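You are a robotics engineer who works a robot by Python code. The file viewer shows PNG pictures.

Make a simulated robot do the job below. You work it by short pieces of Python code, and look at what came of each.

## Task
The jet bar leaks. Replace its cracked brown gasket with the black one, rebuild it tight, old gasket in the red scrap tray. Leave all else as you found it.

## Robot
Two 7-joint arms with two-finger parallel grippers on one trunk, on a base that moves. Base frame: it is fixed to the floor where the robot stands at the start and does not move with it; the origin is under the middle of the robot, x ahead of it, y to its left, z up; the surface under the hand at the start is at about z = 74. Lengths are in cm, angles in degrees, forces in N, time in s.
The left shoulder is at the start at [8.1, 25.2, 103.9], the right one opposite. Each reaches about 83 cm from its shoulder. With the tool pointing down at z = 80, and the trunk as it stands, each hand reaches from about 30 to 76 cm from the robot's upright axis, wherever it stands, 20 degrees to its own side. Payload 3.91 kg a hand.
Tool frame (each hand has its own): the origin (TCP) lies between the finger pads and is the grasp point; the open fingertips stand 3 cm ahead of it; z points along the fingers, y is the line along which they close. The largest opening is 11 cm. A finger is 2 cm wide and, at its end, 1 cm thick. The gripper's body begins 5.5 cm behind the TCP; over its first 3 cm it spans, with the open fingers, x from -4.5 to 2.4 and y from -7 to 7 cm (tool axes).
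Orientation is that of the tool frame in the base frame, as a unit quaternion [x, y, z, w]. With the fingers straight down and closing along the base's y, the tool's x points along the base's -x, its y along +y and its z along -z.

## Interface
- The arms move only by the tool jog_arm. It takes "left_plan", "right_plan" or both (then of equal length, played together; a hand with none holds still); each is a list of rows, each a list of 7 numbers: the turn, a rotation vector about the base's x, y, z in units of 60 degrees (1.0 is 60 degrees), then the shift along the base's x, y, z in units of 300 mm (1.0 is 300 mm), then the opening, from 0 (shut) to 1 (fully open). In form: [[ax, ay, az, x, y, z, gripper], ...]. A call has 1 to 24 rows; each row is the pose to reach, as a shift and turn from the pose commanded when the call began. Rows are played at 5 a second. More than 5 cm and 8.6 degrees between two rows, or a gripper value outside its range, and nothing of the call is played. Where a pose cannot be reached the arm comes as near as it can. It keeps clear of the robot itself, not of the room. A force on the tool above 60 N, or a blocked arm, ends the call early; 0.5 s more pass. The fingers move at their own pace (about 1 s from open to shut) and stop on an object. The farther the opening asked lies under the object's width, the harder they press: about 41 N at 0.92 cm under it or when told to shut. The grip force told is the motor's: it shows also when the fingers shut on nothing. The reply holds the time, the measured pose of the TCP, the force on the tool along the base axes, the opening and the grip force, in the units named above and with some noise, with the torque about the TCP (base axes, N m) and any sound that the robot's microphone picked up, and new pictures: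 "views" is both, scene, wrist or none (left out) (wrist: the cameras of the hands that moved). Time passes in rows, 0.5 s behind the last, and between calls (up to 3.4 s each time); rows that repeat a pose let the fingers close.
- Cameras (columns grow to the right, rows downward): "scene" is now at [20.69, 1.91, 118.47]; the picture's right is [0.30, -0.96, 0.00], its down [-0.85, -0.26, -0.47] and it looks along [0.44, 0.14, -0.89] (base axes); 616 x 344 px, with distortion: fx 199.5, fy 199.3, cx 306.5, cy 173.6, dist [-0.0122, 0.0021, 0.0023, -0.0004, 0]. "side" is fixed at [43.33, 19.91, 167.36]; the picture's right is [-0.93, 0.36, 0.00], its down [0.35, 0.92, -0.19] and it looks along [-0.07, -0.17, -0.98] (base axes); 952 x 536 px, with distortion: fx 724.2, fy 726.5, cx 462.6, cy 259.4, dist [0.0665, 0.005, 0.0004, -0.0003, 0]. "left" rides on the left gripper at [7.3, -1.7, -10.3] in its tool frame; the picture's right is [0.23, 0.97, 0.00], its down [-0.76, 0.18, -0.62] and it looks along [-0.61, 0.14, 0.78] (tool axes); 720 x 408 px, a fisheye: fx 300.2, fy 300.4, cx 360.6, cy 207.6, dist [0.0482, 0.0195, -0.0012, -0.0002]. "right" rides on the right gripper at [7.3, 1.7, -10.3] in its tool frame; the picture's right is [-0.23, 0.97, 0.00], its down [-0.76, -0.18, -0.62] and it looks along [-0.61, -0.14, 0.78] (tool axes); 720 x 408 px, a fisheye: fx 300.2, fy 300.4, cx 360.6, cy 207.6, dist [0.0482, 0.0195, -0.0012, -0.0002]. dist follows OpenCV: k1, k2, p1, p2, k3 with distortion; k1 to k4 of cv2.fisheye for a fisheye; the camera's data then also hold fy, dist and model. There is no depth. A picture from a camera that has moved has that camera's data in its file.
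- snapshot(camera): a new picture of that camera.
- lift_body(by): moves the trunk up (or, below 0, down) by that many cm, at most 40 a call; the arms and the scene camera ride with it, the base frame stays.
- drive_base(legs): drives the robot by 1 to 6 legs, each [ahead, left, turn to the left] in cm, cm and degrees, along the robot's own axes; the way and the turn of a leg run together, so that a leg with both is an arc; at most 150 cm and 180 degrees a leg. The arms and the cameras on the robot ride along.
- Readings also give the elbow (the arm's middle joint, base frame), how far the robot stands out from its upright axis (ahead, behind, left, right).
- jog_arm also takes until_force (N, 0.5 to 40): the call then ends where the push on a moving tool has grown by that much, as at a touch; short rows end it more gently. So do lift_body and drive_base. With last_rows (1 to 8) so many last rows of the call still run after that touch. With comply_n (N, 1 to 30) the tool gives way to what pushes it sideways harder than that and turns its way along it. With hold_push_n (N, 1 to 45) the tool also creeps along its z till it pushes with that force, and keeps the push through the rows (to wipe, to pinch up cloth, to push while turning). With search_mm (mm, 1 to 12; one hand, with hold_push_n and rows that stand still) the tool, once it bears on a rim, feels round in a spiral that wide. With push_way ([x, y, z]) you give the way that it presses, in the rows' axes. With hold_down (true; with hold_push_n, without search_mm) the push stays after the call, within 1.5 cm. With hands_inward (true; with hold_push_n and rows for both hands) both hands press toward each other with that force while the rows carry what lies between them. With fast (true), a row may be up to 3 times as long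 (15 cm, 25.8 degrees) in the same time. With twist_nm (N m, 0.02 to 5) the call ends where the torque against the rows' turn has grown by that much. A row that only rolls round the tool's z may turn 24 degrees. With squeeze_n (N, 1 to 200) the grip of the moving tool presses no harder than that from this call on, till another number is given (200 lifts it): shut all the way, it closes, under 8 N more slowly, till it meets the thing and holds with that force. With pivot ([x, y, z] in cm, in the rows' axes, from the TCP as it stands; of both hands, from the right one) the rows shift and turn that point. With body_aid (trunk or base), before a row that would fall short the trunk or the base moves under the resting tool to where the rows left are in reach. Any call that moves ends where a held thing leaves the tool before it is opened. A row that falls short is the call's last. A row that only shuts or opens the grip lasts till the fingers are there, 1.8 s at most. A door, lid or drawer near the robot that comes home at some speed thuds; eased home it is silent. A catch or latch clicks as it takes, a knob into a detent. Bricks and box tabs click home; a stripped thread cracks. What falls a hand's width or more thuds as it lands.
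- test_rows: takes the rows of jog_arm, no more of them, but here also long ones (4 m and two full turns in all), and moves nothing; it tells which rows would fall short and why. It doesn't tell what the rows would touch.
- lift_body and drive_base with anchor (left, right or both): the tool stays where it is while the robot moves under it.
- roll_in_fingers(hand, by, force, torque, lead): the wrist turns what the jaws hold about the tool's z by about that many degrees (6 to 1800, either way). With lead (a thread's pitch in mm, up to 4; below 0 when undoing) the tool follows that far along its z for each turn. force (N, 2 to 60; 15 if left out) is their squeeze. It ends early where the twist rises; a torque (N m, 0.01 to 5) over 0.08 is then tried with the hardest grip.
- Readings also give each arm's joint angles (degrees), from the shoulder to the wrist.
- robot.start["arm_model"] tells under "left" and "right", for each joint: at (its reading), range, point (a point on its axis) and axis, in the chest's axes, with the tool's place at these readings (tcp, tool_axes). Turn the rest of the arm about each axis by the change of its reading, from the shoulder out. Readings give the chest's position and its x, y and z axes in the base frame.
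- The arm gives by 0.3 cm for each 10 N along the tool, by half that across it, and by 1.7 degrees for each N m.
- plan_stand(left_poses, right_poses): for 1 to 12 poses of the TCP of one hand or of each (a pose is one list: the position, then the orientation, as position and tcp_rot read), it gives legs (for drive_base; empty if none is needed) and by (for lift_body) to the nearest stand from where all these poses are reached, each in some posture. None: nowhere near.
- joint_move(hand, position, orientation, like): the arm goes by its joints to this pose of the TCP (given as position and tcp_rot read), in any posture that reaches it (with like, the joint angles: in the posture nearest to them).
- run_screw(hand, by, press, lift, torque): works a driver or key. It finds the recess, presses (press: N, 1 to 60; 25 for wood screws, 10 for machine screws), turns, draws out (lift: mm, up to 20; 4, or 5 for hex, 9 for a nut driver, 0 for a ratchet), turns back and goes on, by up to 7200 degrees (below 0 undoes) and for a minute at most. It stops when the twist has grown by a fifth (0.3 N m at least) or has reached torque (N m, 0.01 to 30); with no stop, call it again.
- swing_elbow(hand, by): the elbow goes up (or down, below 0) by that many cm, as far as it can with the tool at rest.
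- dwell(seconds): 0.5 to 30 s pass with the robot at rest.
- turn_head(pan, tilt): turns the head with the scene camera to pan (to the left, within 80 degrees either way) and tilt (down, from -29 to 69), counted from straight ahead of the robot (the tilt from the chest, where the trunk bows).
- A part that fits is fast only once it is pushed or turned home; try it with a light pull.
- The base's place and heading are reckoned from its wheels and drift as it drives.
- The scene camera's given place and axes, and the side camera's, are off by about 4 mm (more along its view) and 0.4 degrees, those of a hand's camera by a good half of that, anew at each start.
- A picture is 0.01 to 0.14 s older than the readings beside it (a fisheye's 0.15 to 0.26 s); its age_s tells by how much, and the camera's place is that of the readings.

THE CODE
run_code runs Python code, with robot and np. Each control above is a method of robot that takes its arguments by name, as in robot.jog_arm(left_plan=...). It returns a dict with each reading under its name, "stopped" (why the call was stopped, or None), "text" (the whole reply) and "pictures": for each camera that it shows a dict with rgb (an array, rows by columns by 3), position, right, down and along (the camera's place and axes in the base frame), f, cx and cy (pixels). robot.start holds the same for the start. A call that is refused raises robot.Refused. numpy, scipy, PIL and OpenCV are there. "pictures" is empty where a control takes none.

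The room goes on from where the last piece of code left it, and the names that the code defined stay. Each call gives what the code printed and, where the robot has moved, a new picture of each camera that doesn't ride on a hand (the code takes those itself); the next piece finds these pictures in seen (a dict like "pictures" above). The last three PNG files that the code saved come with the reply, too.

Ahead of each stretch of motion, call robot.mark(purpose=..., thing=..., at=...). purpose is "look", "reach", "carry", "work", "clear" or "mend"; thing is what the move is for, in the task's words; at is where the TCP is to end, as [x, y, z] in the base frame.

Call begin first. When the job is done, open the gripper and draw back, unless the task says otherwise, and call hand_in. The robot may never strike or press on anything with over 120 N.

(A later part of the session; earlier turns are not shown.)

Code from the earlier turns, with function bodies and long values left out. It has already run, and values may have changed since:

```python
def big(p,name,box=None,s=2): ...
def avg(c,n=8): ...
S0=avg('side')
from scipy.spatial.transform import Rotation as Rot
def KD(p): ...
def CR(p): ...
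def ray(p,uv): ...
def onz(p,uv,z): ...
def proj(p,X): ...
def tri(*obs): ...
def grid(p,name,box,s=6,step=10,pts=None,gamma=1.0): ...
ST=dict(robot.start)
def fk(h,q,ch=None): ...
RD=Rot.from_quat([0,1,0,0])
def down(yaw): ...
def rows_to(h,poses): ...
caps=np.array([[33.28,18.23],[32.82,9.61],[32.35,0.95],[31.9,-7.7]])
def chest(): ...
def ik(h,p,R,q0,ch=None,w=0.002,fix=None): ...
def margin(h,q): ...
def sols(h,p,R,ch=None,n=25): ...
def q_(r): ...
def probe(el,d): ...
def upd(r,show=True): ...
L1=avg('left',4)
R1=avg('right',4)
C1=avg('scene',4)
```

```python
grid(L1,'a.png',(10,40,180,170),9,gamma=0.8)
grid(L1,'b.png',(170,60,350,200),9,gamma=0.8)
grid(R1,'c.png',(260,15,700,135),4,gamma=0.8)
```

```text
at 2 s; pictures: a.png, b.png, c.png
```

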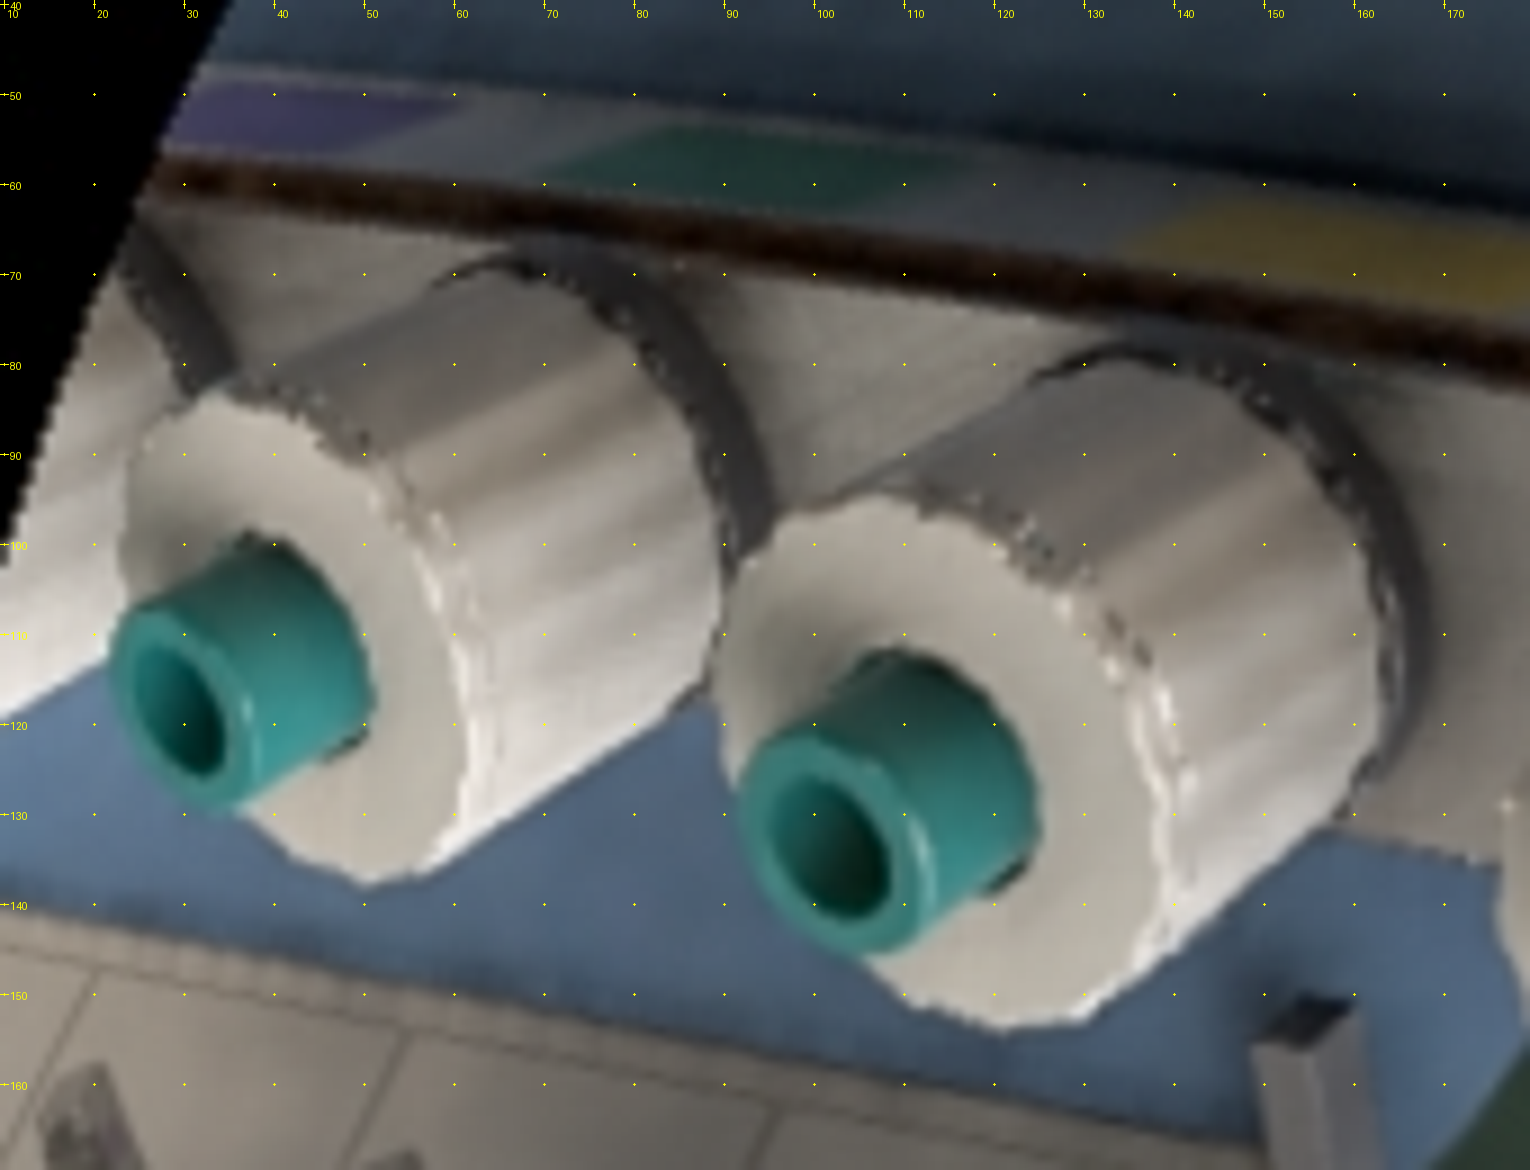

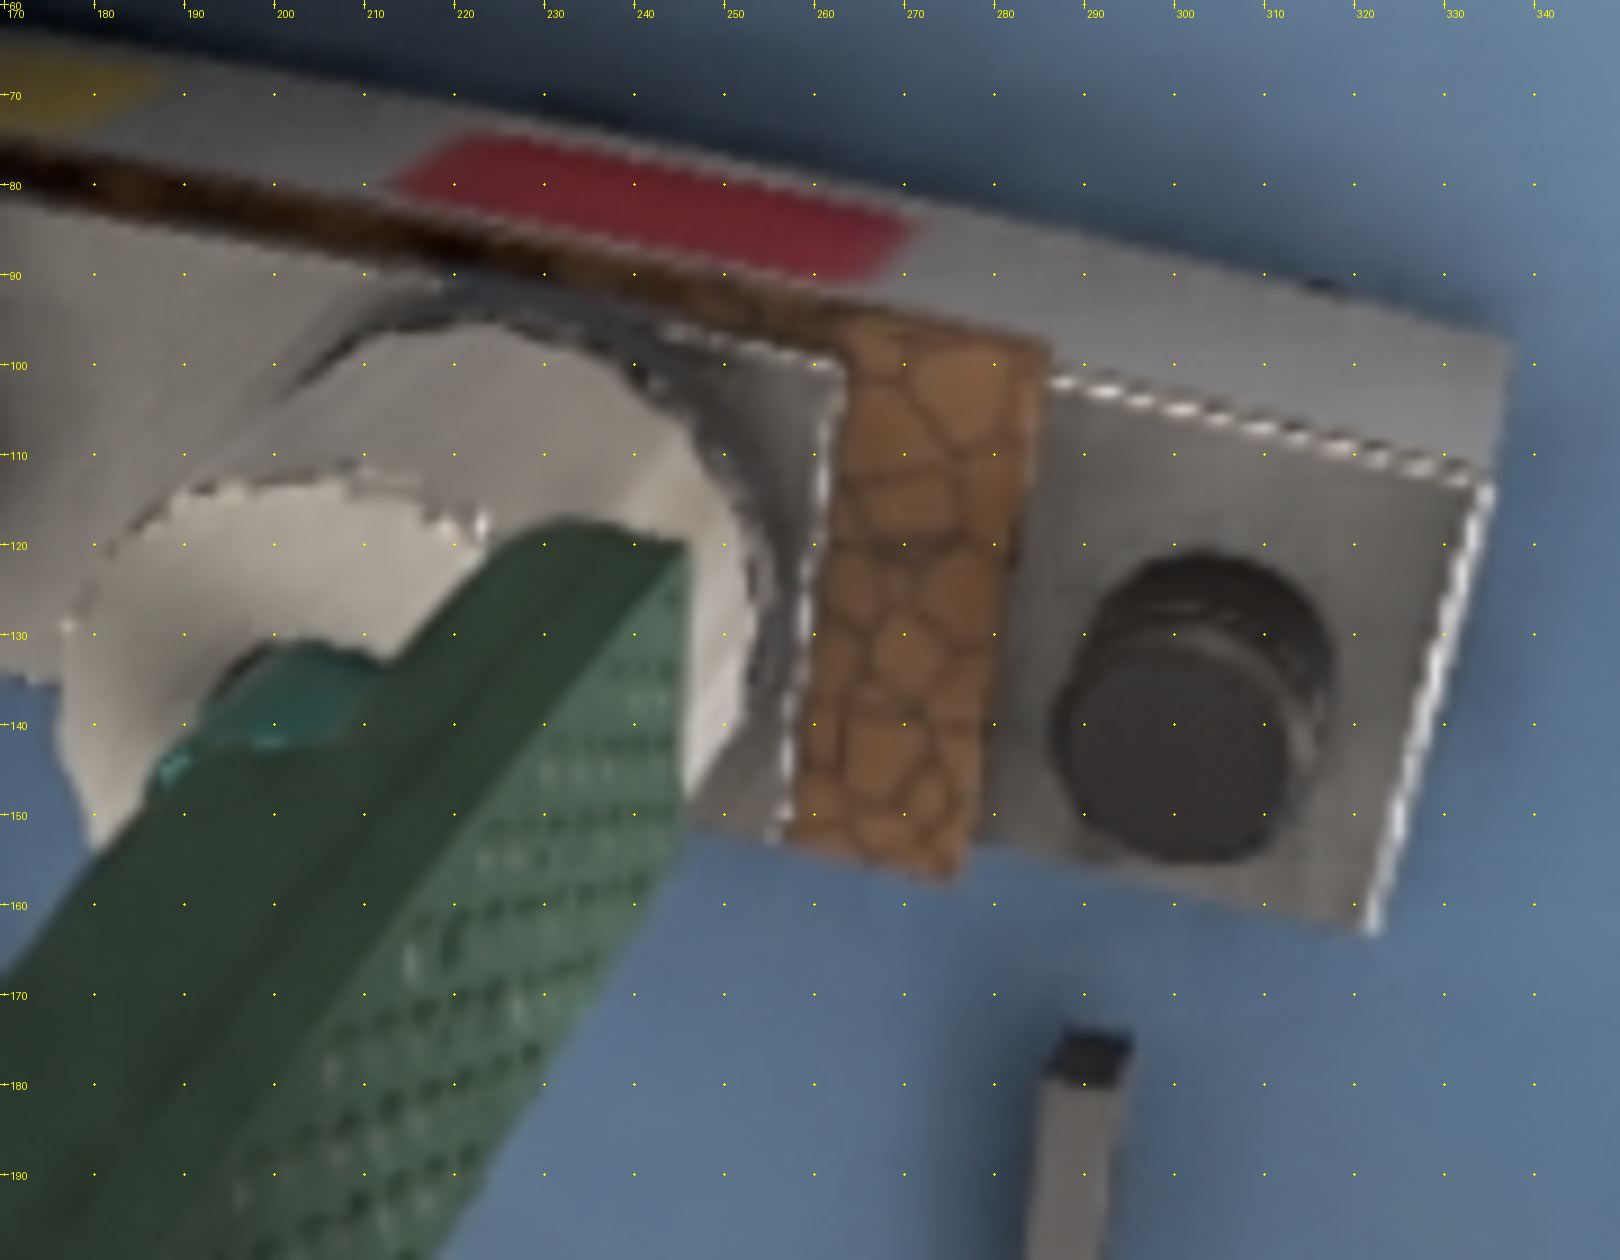

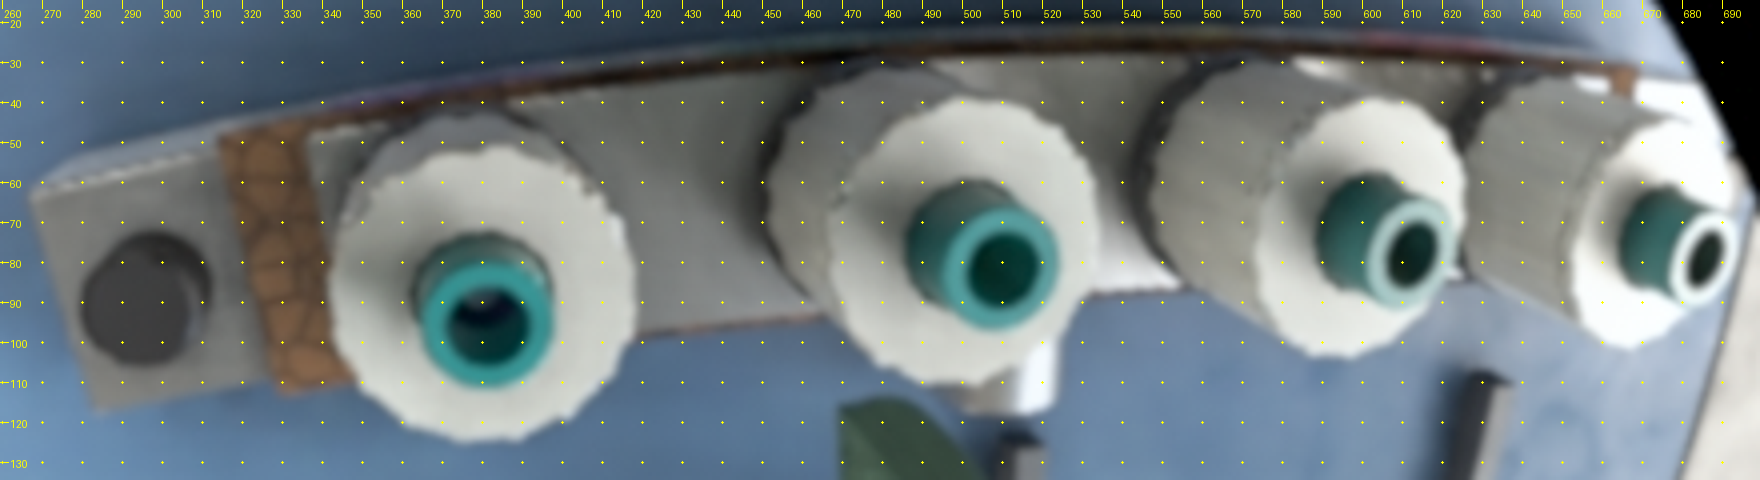

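```python
print('n2',*tri((L1,(101.7,133.5)),(R1,(612.5,78))),*tri((L1,(101.7,133.5)),(R1,(612.5,78)),(S0,(513.7,277.2))))
print('n3',*tri((L1,(29.3,118.4)),(R1,(510,81.5))),*tri((L1,(29.3,118.4)),(R1,(510,81.5)),(S0,(490.3,206.7))))
print('n4',*tri((R1,(381.3,95.7)),(S0,(467.8,139.7))))
print('n1',*tri((R1,(685.8,79)),(S0,(538,349))))
print('plugL',*tri((L1,(299.5,143.5)),(S0,(552.6,407.3))))
print('barLnear',*tri((L1,(335,113.7)),(S0,(577.3,418.5))))
print('barLfar',*tri((L1,(322,163.3)),(S0,(536.3,432.4))))
print('rest L near',*tri((L1,(290,180)),(R1,(630.5,110.5))))
print('rest R near',*tri((L1,(152.3,156)),(R1,(515,126.3))))
for z in [84.5,85]:
  print(z,onz(R1,[(685.8,79),(612.5,78),(510,81.5),(381.3,95.7)],z),onz(L1,[(101.7,133.5),(29.3,118.4)],z))
for z in [77.8,78.2]:
  print(z,onz(L1,[(335,113.7),(322,163.3),(286.3,97.7),(275.7,157.7)],z),onz(R1,[(267,63.5),(283,117)],z))
print('bottom corner',onz(L1,(337.5,97.5),74),onz(L1,(337.5,97.5),74.5))
print('plate',onz(L1,[(263,100.3),(255.7,153)],78.8))
# finger tips in tool frame
for h,p,pts in [('left',L1,[(246,119.7),(453,194),(468,168)]),('right',R1,[(469.5,116),(250,162.5),(264,191)])]:
    T=np.array(ST[h+'_position']);Rm=Rot.from_quat(ST[h+'_tcp_rot'])
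    print(h,[proj(p,T+Rm.apply([x,y,3])).round(1) for x in(1,-1) for y in (-5.5,5.5)])
print(L1['position'],R1['position'])
Rh=Rot.from_euler('z',-3,degrees=True)*Rot.from_euler('x',55,degrees=True)*down(-90)
q,e=ik('right',np.array([31.5,-16.6,77.7]),Rh,np.array(ST['right_joint angles']));print(q,e,fk('right',q)[2])
for i in range(4):
    q,e=ik('left',np.array([*caps[i],83]),down(0),np.array([121,46,-90,119,87,-89,73.]),fix=106);print(q,e)
```

```text
n2 [32.3   9.29 85.83] [0.1 0.1] [32.61  9.39 85.63] [0.28 0.33 0.49]
n3 [31.75  0.74 85.94] [0.09 0.09] [32.07  0.77 85.72] [0.29 0.33 0.51]
n4 [31.78 -7.87 84.47] [0.23 0.23]
n1 [33.18 18.17 85.37] [0.37 0.37]
plugL [33.83 24.69 80.03] [0.13 0.13]
barLnear [31.34 27.15 77.8 ] [0.05 0.05]
barLfar [36.57 26.86 78.02] [0.07 0.07]
rest L near [41.05 23.42 74.9 ] [0.29 0.29]
rest R near [40.67  6.19 75.53] [0.24 0.24]
84.5 [[33.2  19.54 84.5 ]
 [32.69 10.46 84.5 ]
 [32.15  1.37 84.5 ]
 [31.63 -7.69 84.5 ]] [[33.26  7.9  84.5 ]
 [32.72 -1.49 84.5 ]]
85 [[33.   18.85 85.  ]
 [32.51 10.   85.  ]
 [31.97  1.14 85.  ]
 [31.47 -7.69 85.  ]] [[32.94  8.41 85.  ]
 [32.42 -0.73 85.  ]]
77.8 [[31.33 27.1  77.8 ]
 [36.69 26.78 77.8 ]
 [30.68 22.57 77.8 ]
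 [37.01 22.14 77.8 ]] [[ 28.29 -16.72  77.8 ]
 [ 33.52 -17.07  77.8 ]]
78.2 [[31.18 27.1  78.2 ]
 [36.45 26.79 78.2 ]
 [30.53 22.64 78.2 ]
 [36.77 22.22 78.2 ]] [[ 28.25 -16.58  78.2 ]
 [ 33.4  -16.92  78.2 ]]
bottom corner [31.03 27.01 74.  ] [30.87 27.01 74.5 ]
plate [[30.9  20.74 78.8 ]
 [36.27 20.35 78.8 ]]
left [array([251.9, 123.4]), array([463.1, 167.2]), array([250.6, 158.3]), array([448.8, 196.7])]
right [array([255.3, 167.8]), array([467.8, 123.3]), array([269.8, 197.5]), array([469.3, 158.5])]
[ 21.4   27.16 103.38] [ 25.34  -7.62 104.22]
[ 72.19  61.65 -55.99 117.07 -73.01  48.92 -55.6 ] 0.0019016300903724227 [[ -4.08 -18.18 103.77]
 [ -4.1  -25.18 103.77]
 [ -1.17 -33.97 100.07]
 [  8.35 -53.33  90.76]
 [ 16.86 -47.79  89.19]
 [ 30.68 -32.14  88.6 ]
 [ 30.93 -27.65  85.45]]
[ 129.78   44.92 -100.62  118.53   90.89  -82.43   73.33] 0.00017352804313764588
[128.69  30.55 -99.   113.9   91.45 -82.37  83.09] 0.0002579221727653875
[128.2   15.86 -98.08 105.15  92.53 -82.27  88.99] 0.0004755902952720309
[128.1    1.12 -97.83  92.28  94.25 -82.1   90.74] 0.0007877077976590189
at 2 s; pictures: none, as the robot has not moved
```

```python
from scipy.spatial.transform import Slerp
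print(np.array([robot.snapshot(camera='left')['pictures']['left']['position'] for i in range(5)]))
print(np.array([robot.snapshot(camera='left')['pictures']['left']['along'] for i in range(3)])*100)
CMD={h:[np.array(ST[h+'_position'],float),Rot.from_quat(ST[h+'_tcp_rot']),1.0] for h in('left','right')}
def sync(h):
    CMD[h][0]=np.array(ST[h+'_position'],float);CMD[h][1]=Rot.from_quat(ST[h+'_tcp_rot'])
def path(h,wps,v=3.6,w=7.5,n=None,rnd=0.0,ease=True):
    """wps: list of (pos, rot or None, grip or None) -> list of absolute poses, one per row"""
    P_=[CMD[h][0]];R_=[CMD[h][1]];G_=[CMD[h][2]]
    for p,r,g in wps:
        P_.append(np.array(p,float) if p is not None else P_[-1]);R_.append(r if r is not None else R_[-1]);G_.append(g if g is not None else G_[-1])
    P_=np.array(P_)
    seg=[max(np.linalg.norm(P_[i+1]-P_[i])/v,np.degrees((R_[i+1]*R_[i].inv()).magnitude())/w,1e-3) for i in range(len(wps))]
    T=np.r_[0,np.cumsum(seg)]
    N=n or int(np.ceil(T[-1]+(1.0 if ease else 0)))
    if ease and N>=3:
        wts=np.ones(N);wts[0]=0.6;wts[-1]=0.4
    else: wts=np.ones(N)
    s=np.cumsum(wts)/wts.sum()*T[-1]; s[-1]=T[-1]
    sl=Slerp(T,Rot.concatenate(R_))
    out=[]
    for t in s:
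        d=min(rnd,t,T[-1]-t)
        ts=np.linspace(t-d,t+d,9)
        p=np.array([np.interp(ts,T,P_[:,k]).mean() for k in range(3)])
        out.append((p,sl(min(t,T[-1])),float(np.interp(t,T,G_))))
    return out
def torows(h,poses):
    p0,r0,_=CMD[h]
    return [[float(x) for x in list(np.degrees((r*r0.inv()).as_rotvec())/60)+list((p-p0)/30)+[min(1,max(0,g))]] for p,r,g in poses]
def brief(r):
    s='t=%s stopped=%s\n'%(r.get('clock'),r.get('stopped'))
    for h in('left','right'):
        R_=Rot.from_quat(r[h+'_tcp_rot']);m=R_.as_matrix()
        s+='%s p=%s yaw=%.1f z=%s F=%s T=%s gap=%s grip=%s q=%s\n'%(h,r[h+'_position'],np.degrees(np.arctan2(-m[0,1],m[1,1])),m[:,2].round(3).tolist(),r[h+'_contact_force'],r[h+'_torque'],r[h+'_finger_gap'],r[h+'_grip_force'],r[h+'_joint angles'])
    known=('clock','left_','right_','trunk travel','robot x','stands out','chest ','head pan')
    s+='\n'.join(l for l in r['text'].split('\n') if not l.startswith(known) or 'mean' in l)
    print(s)
def play(left=None,right=None,show=True,**kw):
    a={}
    if left and right:
        n=max(len(left),len(right)); left=left+[left[-1]]*(n-len(left)); right=right+[right[-1]]*(n-len(right))
    n=len(left or right)
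    for i in range(0,n,24):
        for h,ps in(('left',left),('right',right)):
            if ps: a[h+'_plan']=torows(h,ps[i:i+24])
        r=upd(robot.jog_arm(**a,**kw),False)
        for h,ps in(('left',left),('right',right)):
            if ps:
                last=ps[i:i+24][-1]
                CMD[h]=[last[0].copy(),last[1],last[2]]
                if r['stopped'] or np.linalg.norm(np.array(r[h+'_position'])-last[0])>1.0: sync(h)
        if r['stopped']: break
    if show: brief(r)
    return r
def test(left=None,right=None):
    a={}
    for h,ps in(('left',left),('right',right)):
        if ps:
            if len(ps)>24: ps=[ps[int(i)] for i in np.linspace(0,len(ps)-1,24).round()]
            a[h+'_plan']=torows(h,ps)
    print(robot.test_rows(**a)['text'])
def grip(h,g,n=1,**kw):
    return play(**{h:[(CMD[h][0],CMD[h][1],g)]*n},**kw)
U=np.array([np.sin(np.radians(3.2)),np.cos(np.radians(3.2)),0]);W=np.array([U[1],-U[0],0]);Z=np.array([0,0,1.])
Rh=Rot.from_euler('z',-3.2,degrees=True)*Rot.from_euler('x',55,degrees=True)*down(-90)
zh=Rh.apply([0,0,1])
tipH=np.array([31.2,-14.3,76.0]); PH=tipH-3*zh
pre=PH-6.5*zh+[0,0,1.5]
pr=path('right',[([32,-19,91],Slerp([0,1],Rot.concatenate([CMD['right'][1],Rh]))(0.6),0.9),(pre,Rh,0.75)],rnd=2)
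print(len(pr),PH,pre);test(right=pr)
```

```text
[[ 21.4   27.16 103.38]
 [ 21.4   27.16 103.38]
 [ 21.4   27.16 103.38]
 [ 21.4   27.16 103.38]
 [ 21.4   27.16 103.38]]
[[ 60.73  14.   -78.21]
 [ 60.73  14.   -78.21]
 [ 60.73  14.   -78.21]]
15 [ 31.06 -16.75  77.72] [ 30.77 -22.07  82.95]
every row is in reach
at 2 s; pictures: scene, side
```

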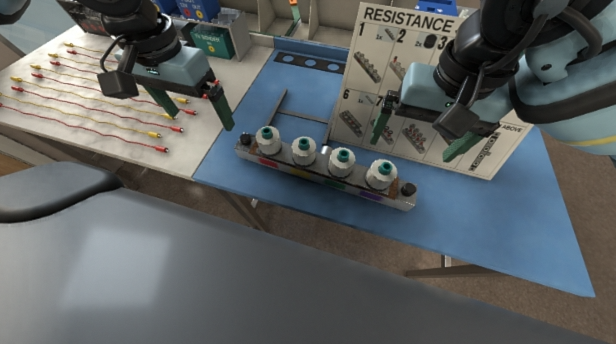

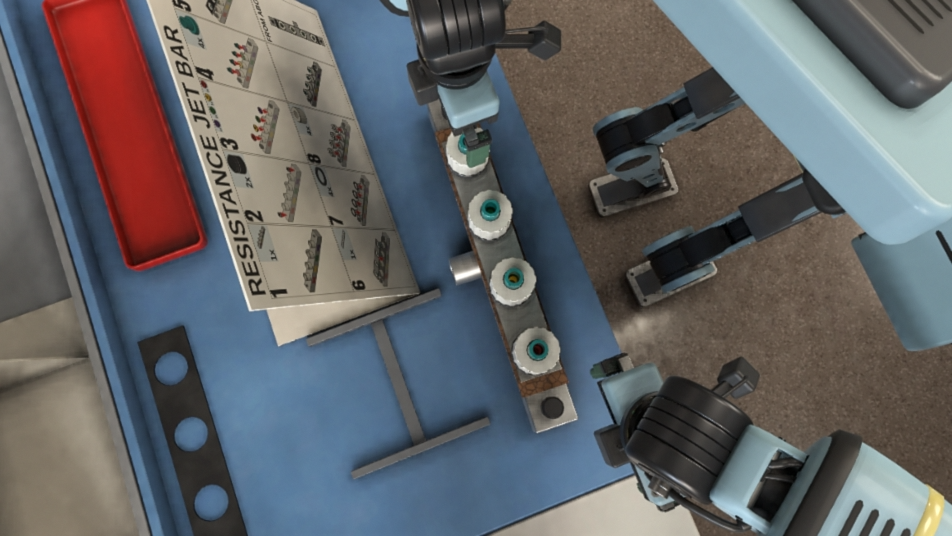

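```python
robot.mark(purpose='reach',thing='jet bar',at=list(PH))
r=play(right=pr)
R2=avg('right',4); grid(R2,'a.png',(200,0,560,260),4,gamma=0.8)
```

```text
t=5.2 stopped=None
left p=[28.81, 28.71, 93.07] yaw=-0.1 z=[-0.002, 0.0, -1.0] F=[1.1, 0.0, -0.1] T=[0.01, -0.02, 0.0] gap=11.01 grip=0.1 q=[1.4, 125.8, 36.9, 127.1, 114.0, -71.9, 54.1]
right p=[31.02, -22.13, 82.76] yaw=-93.5 z=[0.048, 0.819, -0.572] F=[0.1, 0.4, -0.1] T=[-0.06, 0.02, -0.02] gap=8.28 grip=0.1 q=[81.6, 73.4, -60.8, 119.1, -58.2, 50.3, -62.8]
right joints allow a turn about the tool's z of: [240.0, -110.0]
at 5 s; pictures: scene, side, a.png
```

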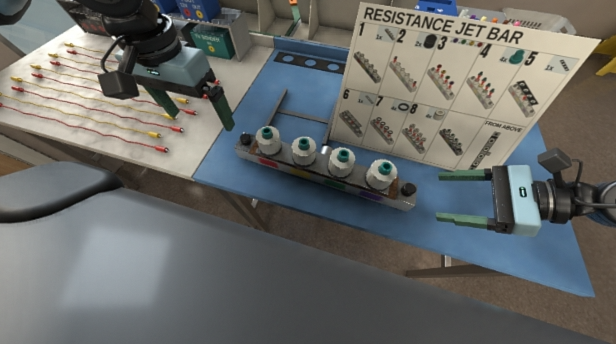

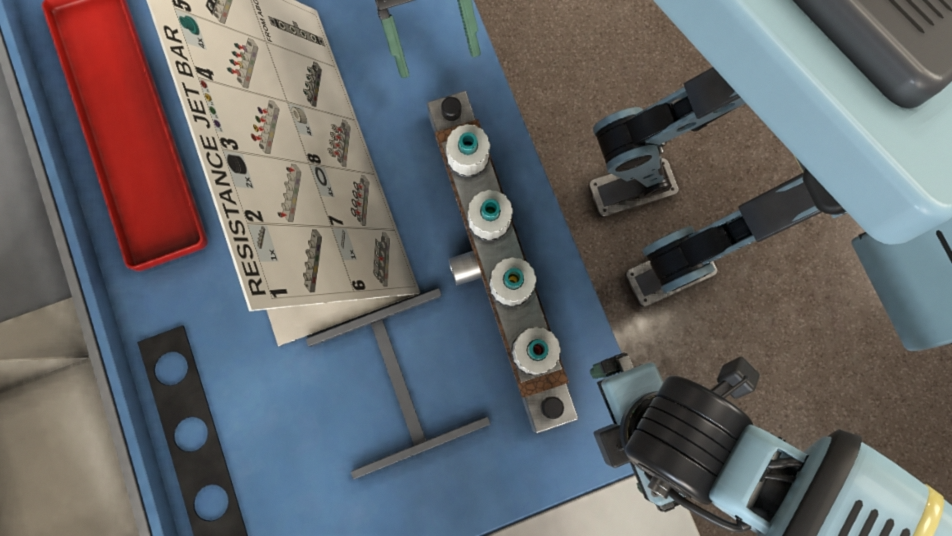

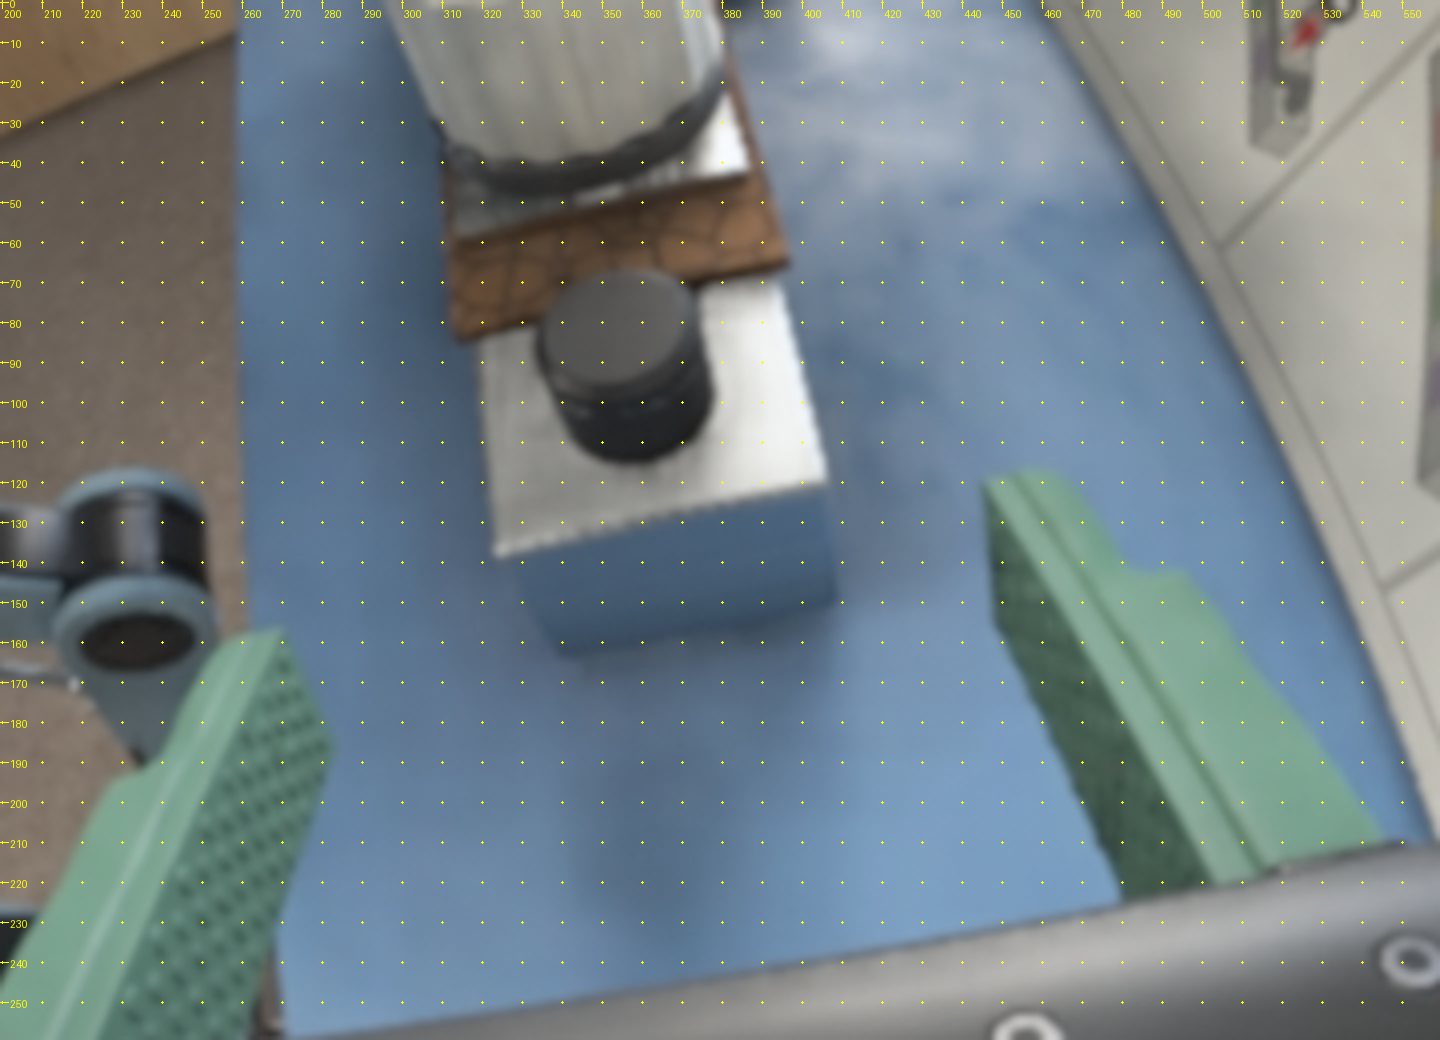

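```python
a=tri((R2,(323,138.5)),(R1,(267,63.5)));b=tri((R2,(406,120)),(R1,(283,117)));print(a,b)
for z in[77.8,78.0,78.3]: print(z,onz(R2,[(323,138.5),(406,120)],z).mean(0),onz(R2,[(323,138.5),(406,120)],z))
for z in[74,74.5]:print(onz(R2,[(339,164),(408.5,150)],z))
def intool(h,p,uv,zt):
    T=np.array(ST[h+'_position']);Rm=Rot.from_quat(ST[h+'_tcp_rot'])
    o=Rm.inv().apply(p['position']-T);d=Rm.inv().apply(ray(p,uv))
    return o+d*((zt-o[2])/d[:,2])[:,None],o
print(intool('right',R2,[(269.5,156),(282,186),(445,120.5),(447.5,154)],3))
S2=seen['side']
print(onz(S2,[(407,77),(472,55)],81))
print(np.array(ST['right_position'])+3*zh)
print(onz(S2,[(465.7,90.3),(427.5,103)],78))
```

```text
(array([ 28.39, -16.33,  78.74]), array([0.21, 0.21])) (array([ 33.57, -16.67,  78.79]), array([0.35, 0.35]))
77.8 [ 31.2 -15.8  77.8] [[ 28.38 -15.66  77.8 ]
 [ 34.02 -15.94  77.8 ]]
78.0 [ 31.21 -15.93  78.  ] [[ 28.43 -15.79  78.  ]
 [ 33.99 -16.07  78.  ]]
78.3 [ 31.23 -16.11  78.3 ] [[ 28.5  -15.98  78.3 ]
 [ 33.96 -16.25  78.3 ]]
[[ 28.46 -15.91  74.  ]
 [ 33.93 -16.24  74.  ]]
[[ 28.55 -16.16  74.5 ]
 [ 33.89 -16.49  74.5 ]]
(array([[ 1.44, -4.8 ,  3.  ],
       [-0.48, -4.85,  3.  ],
       [ 1.33,  4.15,  3.  ],
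       [-0.54,  4.12,  3.  ]]), array([  7.41,   1.37, -10.33]))
[[ 35.65 -19.73  81.  ]
 [ 26.89 -19.55  81.  ]]
[ 31.16 -19.68  81.04]
[[ 28.85 -16.64  78.  ]
 [ 34.13 -16.8   78.  ]]
at 5 s; pictures: none, as the robot has not moved
```

```python
tipH=np.array([31.33,-14.2,76.3]); PH=tipH-3*zh
robot.mark(purpose='reach',thing='jet bar',at=list(PH))
pr=path('right',[(PH,Rh,0.6)],v=2.5)
r=play(right=pr+[(PH,Rh,0.3)]*3)
```

```text
t=7.2 stopped=None
left p=[28.83, 28.7, 93.06] yaw=-0.1 z=[-0.002, 0.0, -1.0] F=[0.0, -0.1, 0.1] T=[-0.03, 0.02, 0.02] gap=11.01 grip=0.1 q=[1.4, 125.8, 36.9, 127.1, 114.0, -71.9, 54.1]
right p=[31.45, -16.57, 78.0] yaw=-93.4 z=[0.049, 0.82, -0.57] F=[3.0, -0.9, 0.9] T=[0.01, 0.01, 0.02] gap=5.39 grip=40.7 q=[79.7, 63.8, -65.4, 117.5, -69.8, 44.4, -56.7]
left_mean force: [-0.07, 0.31, -0.01]
right_mean force: [3.06, -0.99, 1.1]
right joints allow a turn about the tool's z of: [280.0, -120.0]
at 7 s; pictures: scene, side
```

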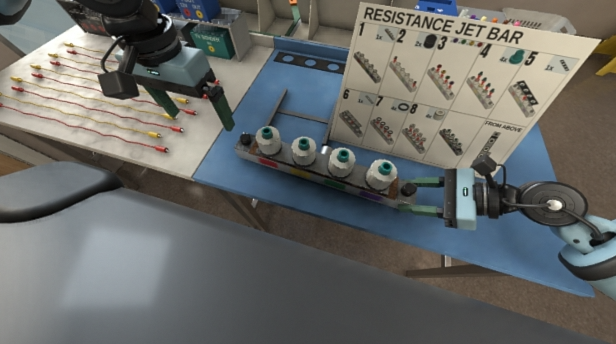

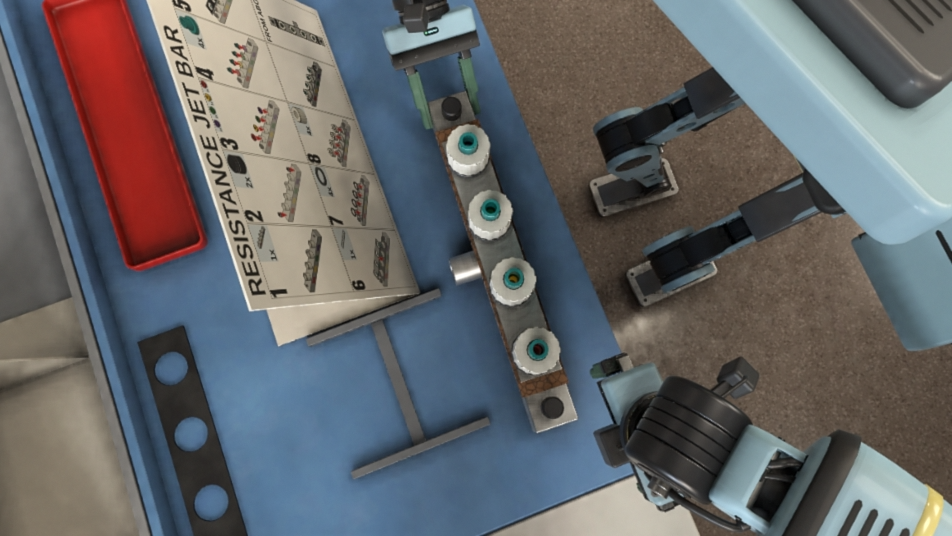

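```python
q0=np.array(ST['left_joint angles'])
for tgt,fx in [([33.2,18.2,94],112),([33.2,18.2,94],118),([33.2,18.2,94],106)]:
    q1,e=ik('left',np.array(tgt),down(0),np.array([121,46,-90,119,87,-89,73.]),fix=fx);print(q1,e)
    for s in np.linspace(0,1,9):
        t,Rt,pts=fk('left',q0+(q1-q0)*s); print('   ',t,Rt[:,2],pts[3])
```

```text
[142.79  44.71 -96.41 116.54 105.35 -90.39  71.3 ] 0.000289743394376721
    [28.92 28.64 92.92] [ 0. -0. -1.] [  9.39  51.05 120.27]
    [28.5  35.51 94.32] [ 0.06 -0.06 -1.  ] [  2.79  54.68 117.99]
    [27.58 38.96 93.58] [ 0.1  -0.17 -0.98] [ -1.29  57.16 113.08]
    [27.65 38.68 91.69] [ 0.11 -0.31 -0.94] [ -1.91  58.34 107.17]
    [28.92 35.22 90.17] [ 0.08 -0.43 -0.9 ] [  0.91  58.18 102.15]
    [30.58 29.85 89.9 ] [ 0.01 -0.47 -0.88] [ 6.22 56.72 99.63]
    [31.77 24.19 90.76] [-0.06 -0.42 -0.91] [ 12.44  54.13 100.56]
    [32.42 19.9  92.15] [-0.07 -0.26 -0.96] [ 17.76  50.59 104.95]
    [33.2 18.2 94. ] [ 0. -0. -1.] [ 20.62  46.37 112.  ]
[ 158.24   41.49 -115.22  116.54  112.61  -78.51   67.2 ] 0.0007123126671551705
    [28.92 28.64 92.92] [ 0. -0. -1.] [  9.39  51.05 120.27]
    [28.45 35.55 94.24] [ 0.07 -0.09 -0.99] [  2.28  54.83 117.89]
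    [27.68 38.43 93.26] [ 0.12 -0.24 -0.96] [ -1.82  57.34 112.54]
    [28.16 37.04 91.35] [ 0.13 -0.41 -0.9 ] [ -1.88  58.41 106.35]
    [29.69 32.26 90.21] [ 0.08 -0.53 -0.84] [  1.86  58.   101.67]
    [31.08 25.92 90.44] [-0.01 -0.57 -0.82] [  7.92  56.22 100.33]
    [31.64 20.24 91.35] [-0.09 -0.49 -0.87] [ 14.14  53.28 103.08]
    [31.97 17.24 92.31] [-0.09 -0.29 -0.95] [ 18.33  49.48 109.46]
    [33.2 18.2 94. ] [ 0. -0. -1.] [ 18.9   45.09 117.99]
[ 126.91   44.08  -77.29  116.54   99.   -102.29   73.88] 0.0003391339876798221
    [28.92 28.64 92.92] [ 0. -0. -1.] [  9.39  51.05 120.27]
    [28.51 35.42 94.32] [ 0.05 -0.04 -1.  ] [  3.25  54.64 117.83]
    [27.48 39.2  93.7 ] [ 0.08 -0.13 -0.99] [ -0.68  57.11 113.04]
    [27.25 39.67 91.85] [ 0.08 -0.24 -0.97] [ -1.58  58.31 107.2 ]
    [28.22 37.15 90.09] [ 0.05 -0.34 -0.94] [  0.67  58.19 101.86]
    [29.91 32.54 89.42] [-0.   -0.39 -0.92] [ 5.45 56.78 98.43]
    [31.49 27.05 90.09] [-0.05 -0.36 -0.93] [11.58 54.17 97.89]
    [32.54 21.93 91.75] [-0.07 -0.22 -0.97] [ 17.59  50.55 100.54]
    [33.2 18.2 94. ] [ 0. -0. -1.] [ 22.05  46.12 106.  ]
at 7 s; pictures: none, as the robot has not moved
```

```python
tgt=np.array([33.2,18.1,94.0])
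q1,e=ik('left',tgt,down(0),np.array([121,46,-90,119,87,-89,73.]),fix=111)
robot.mark(purpose='reach',thing='cap nut 1 of the jet bar',at=[33.2,18.1,83.0])
r=upd(robot.joint_move(hand='left',position=[float(x) for x in tgt],orientation=[0,1,0,0],like=[float(x) for x in q1]),False);brief(r)
CMD['left']=[tgt.copy(),down(0),1.0]
L2=avg('left',4); grid(L2,'a.png',(100,0,520,220),4,gamma=0.8); print(L2['position'])
```

```text
t=12.9 stopped=None
left p=[33.13, 18.05, 93.9] yaw=-0.2 z=[0.0, 0.0, -1.0] F=[0.4, 0.0, 0.7] T=[0.02, 0.0, 0.03] gap=11.01 grip=0.2 q=[137.8, 44.7, -90.1, 116.4, 103.3, -94.2, 72.2]
right p=[31.45, -16.57, 78.0] yaw=-93.2 z=[0.044, 0.818, -0.573] F=[5.2, -1.6, 1.5] T=[0.0, 0.03, 0.15] gap=5.39 grip=40.4 q=[81.6, 64.2, -67.3, 117.7, -68.9, 43.9, -57.1]

[ 25.88  16.38 104.31]
at 13 s; pictures: scene, side, a.png
```

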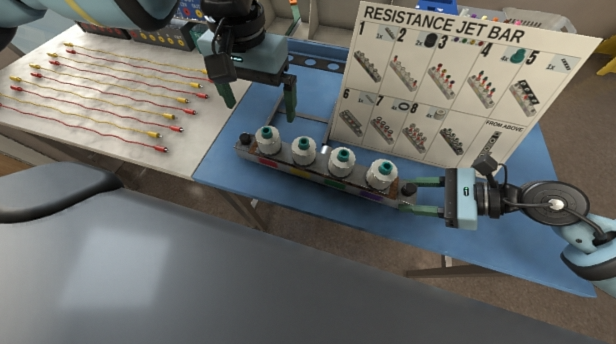

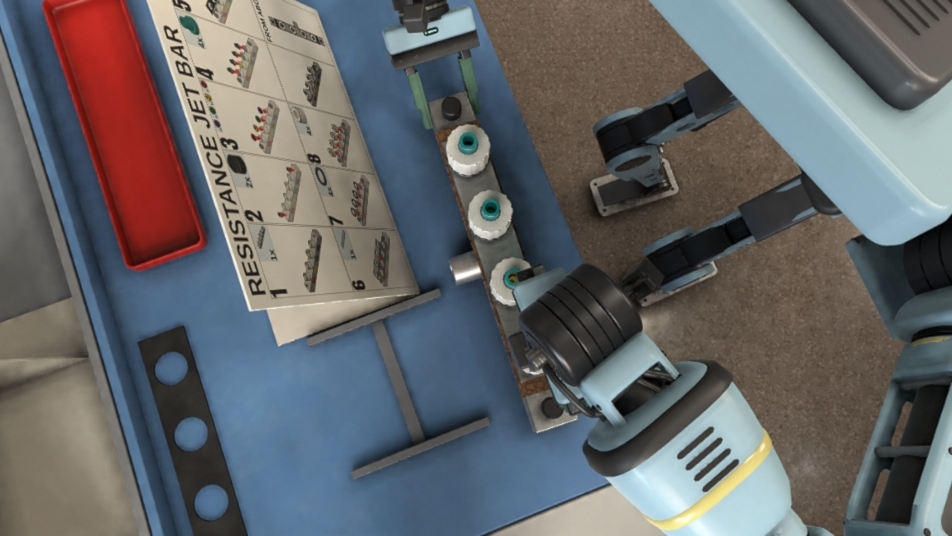

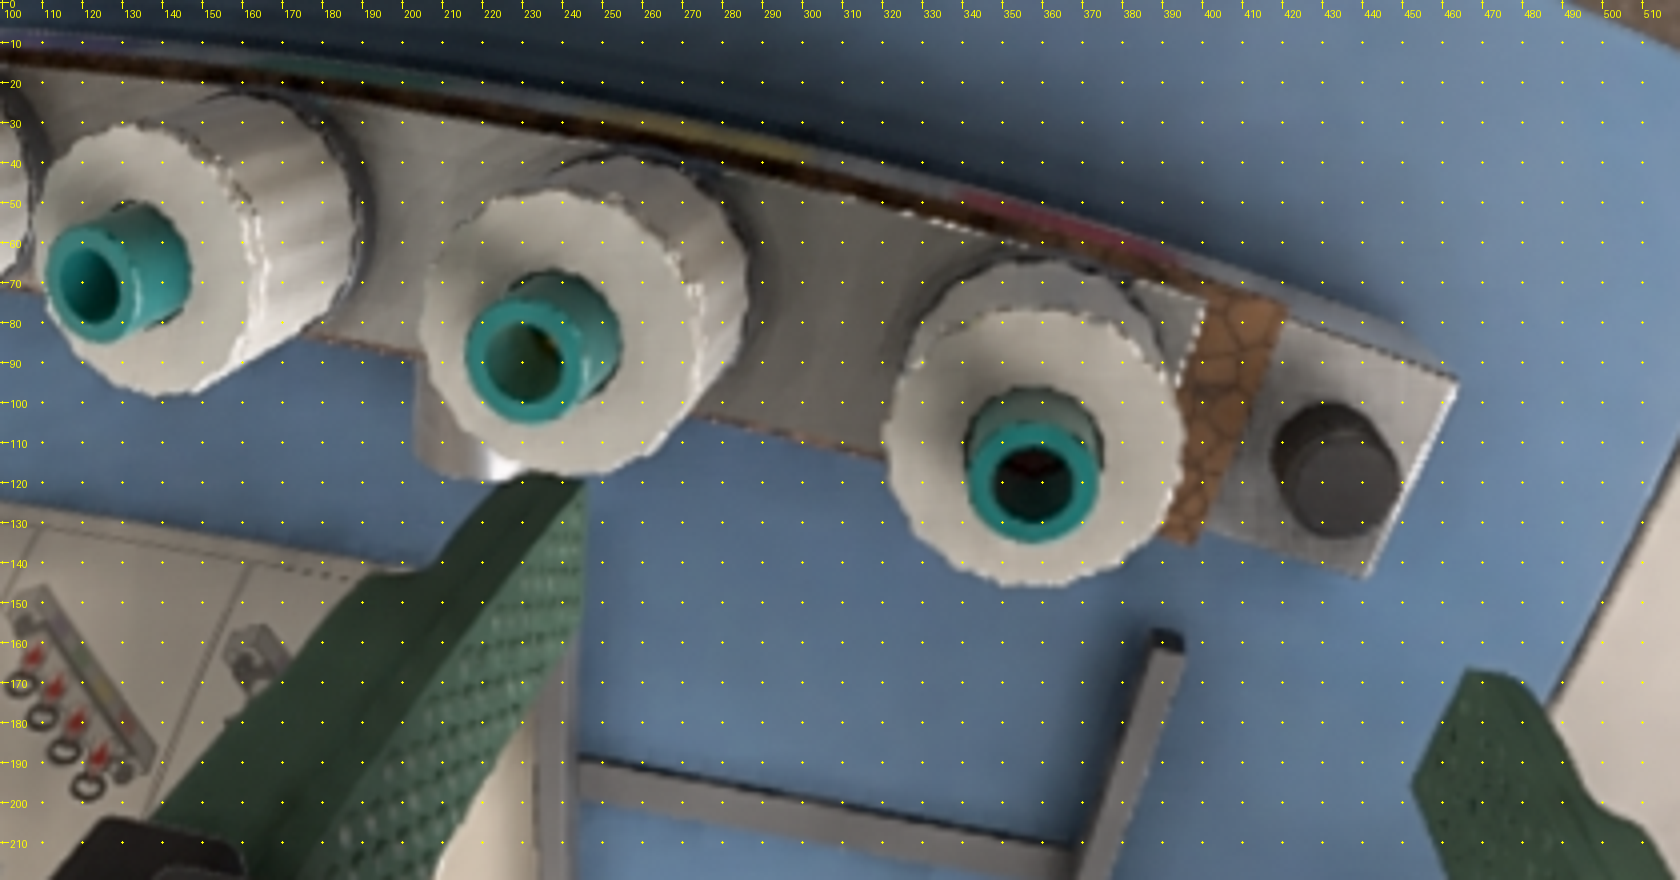

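```python
for k,a,b in [('n2',(101.7,133.5),(230.3,89.5)),('n3',(29.3,118.4),(121.8,70.3)),('plug',(299.5,143.5),(434.3,120.3)),('cn',(335.5,113.5),(464,94.7)),('cf',(322.3,163.3),(441,144)),('gn',(286.3,97.7),(421,75)),('gf',(275.7,157.7),(397.5,136)),('pn',(263.3,100.2),(400.5,74.5)),('rest',(290,180),(390.5,162.3))]:
    print(k,*tri((L1,a),(L2,b)))
print(onz(L2,[(357.8,120.3),(230.3,89.5),(121.8,70.3)],85.7))
pl=path('left',[([33.1,18.1,89.6],down(-93),0.75)],w=8.4)
test(left=pl)
r=play(left=pl)
L3=avg('left',4); grid(L3,'a.png',(180,0,540,260),4,gamma=0.8); print(L3['position'])
```

```text
n2 [32.59  9.2  85.75] [0.11 0.11]
n3 [31.97  0.75 85.95] [0.12 0.12]
plug [33.73 24.63 80.34] [0.09 0.09]
cn [31.25 27.18 78.22] [0.11 0.11]
cf [36.57 26.86 78.22] [0.13 0.13]
gn [30.59 22.73 78.42] [0.14 0.14]
gf [36.64 22.34 78.66] [0.14 0.14]
pn [30.89 20.88 79.11] [0.13 0.13]
rest [41.66 23.45 74.72] [0.13 0.13]
[[33.3  17.88 85.7 ]
 [32.72  9.21 85.7 ]
 [32.17  0.58 85.7 ]]
every row is in reach
t=15.9 stopped=None
left p=[33.16, 18.13, 89.62] yaw=-93.2 z=[-0.001, 0.001, -1.0] F=[-0.2, -0.2, 0.2] T=[0.03, -0.01, -0.01] gap=8.32 grip=0.1 q=[127.8, 45.1, -86.9, 118.1, 95.7, -94.1, -19.6]
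right p=[31.45, -16.57, 78.0] yaw=-93.2 z=[0.044, 0.818, -0.573] F=[4.9, -1.4, 1.6] T=[0.22, 0.14, 0.42] gap=5.39 grip=40.9 q=[81.2, 64.0, -67.5, 117.3, -68.9, 43.7, -57.6]
left joints allow a turn about the tool's z of: [150.0, -190.0]
[31.76 25.51 99.94]
at 16 s; pictures: scene, side, a.png
```

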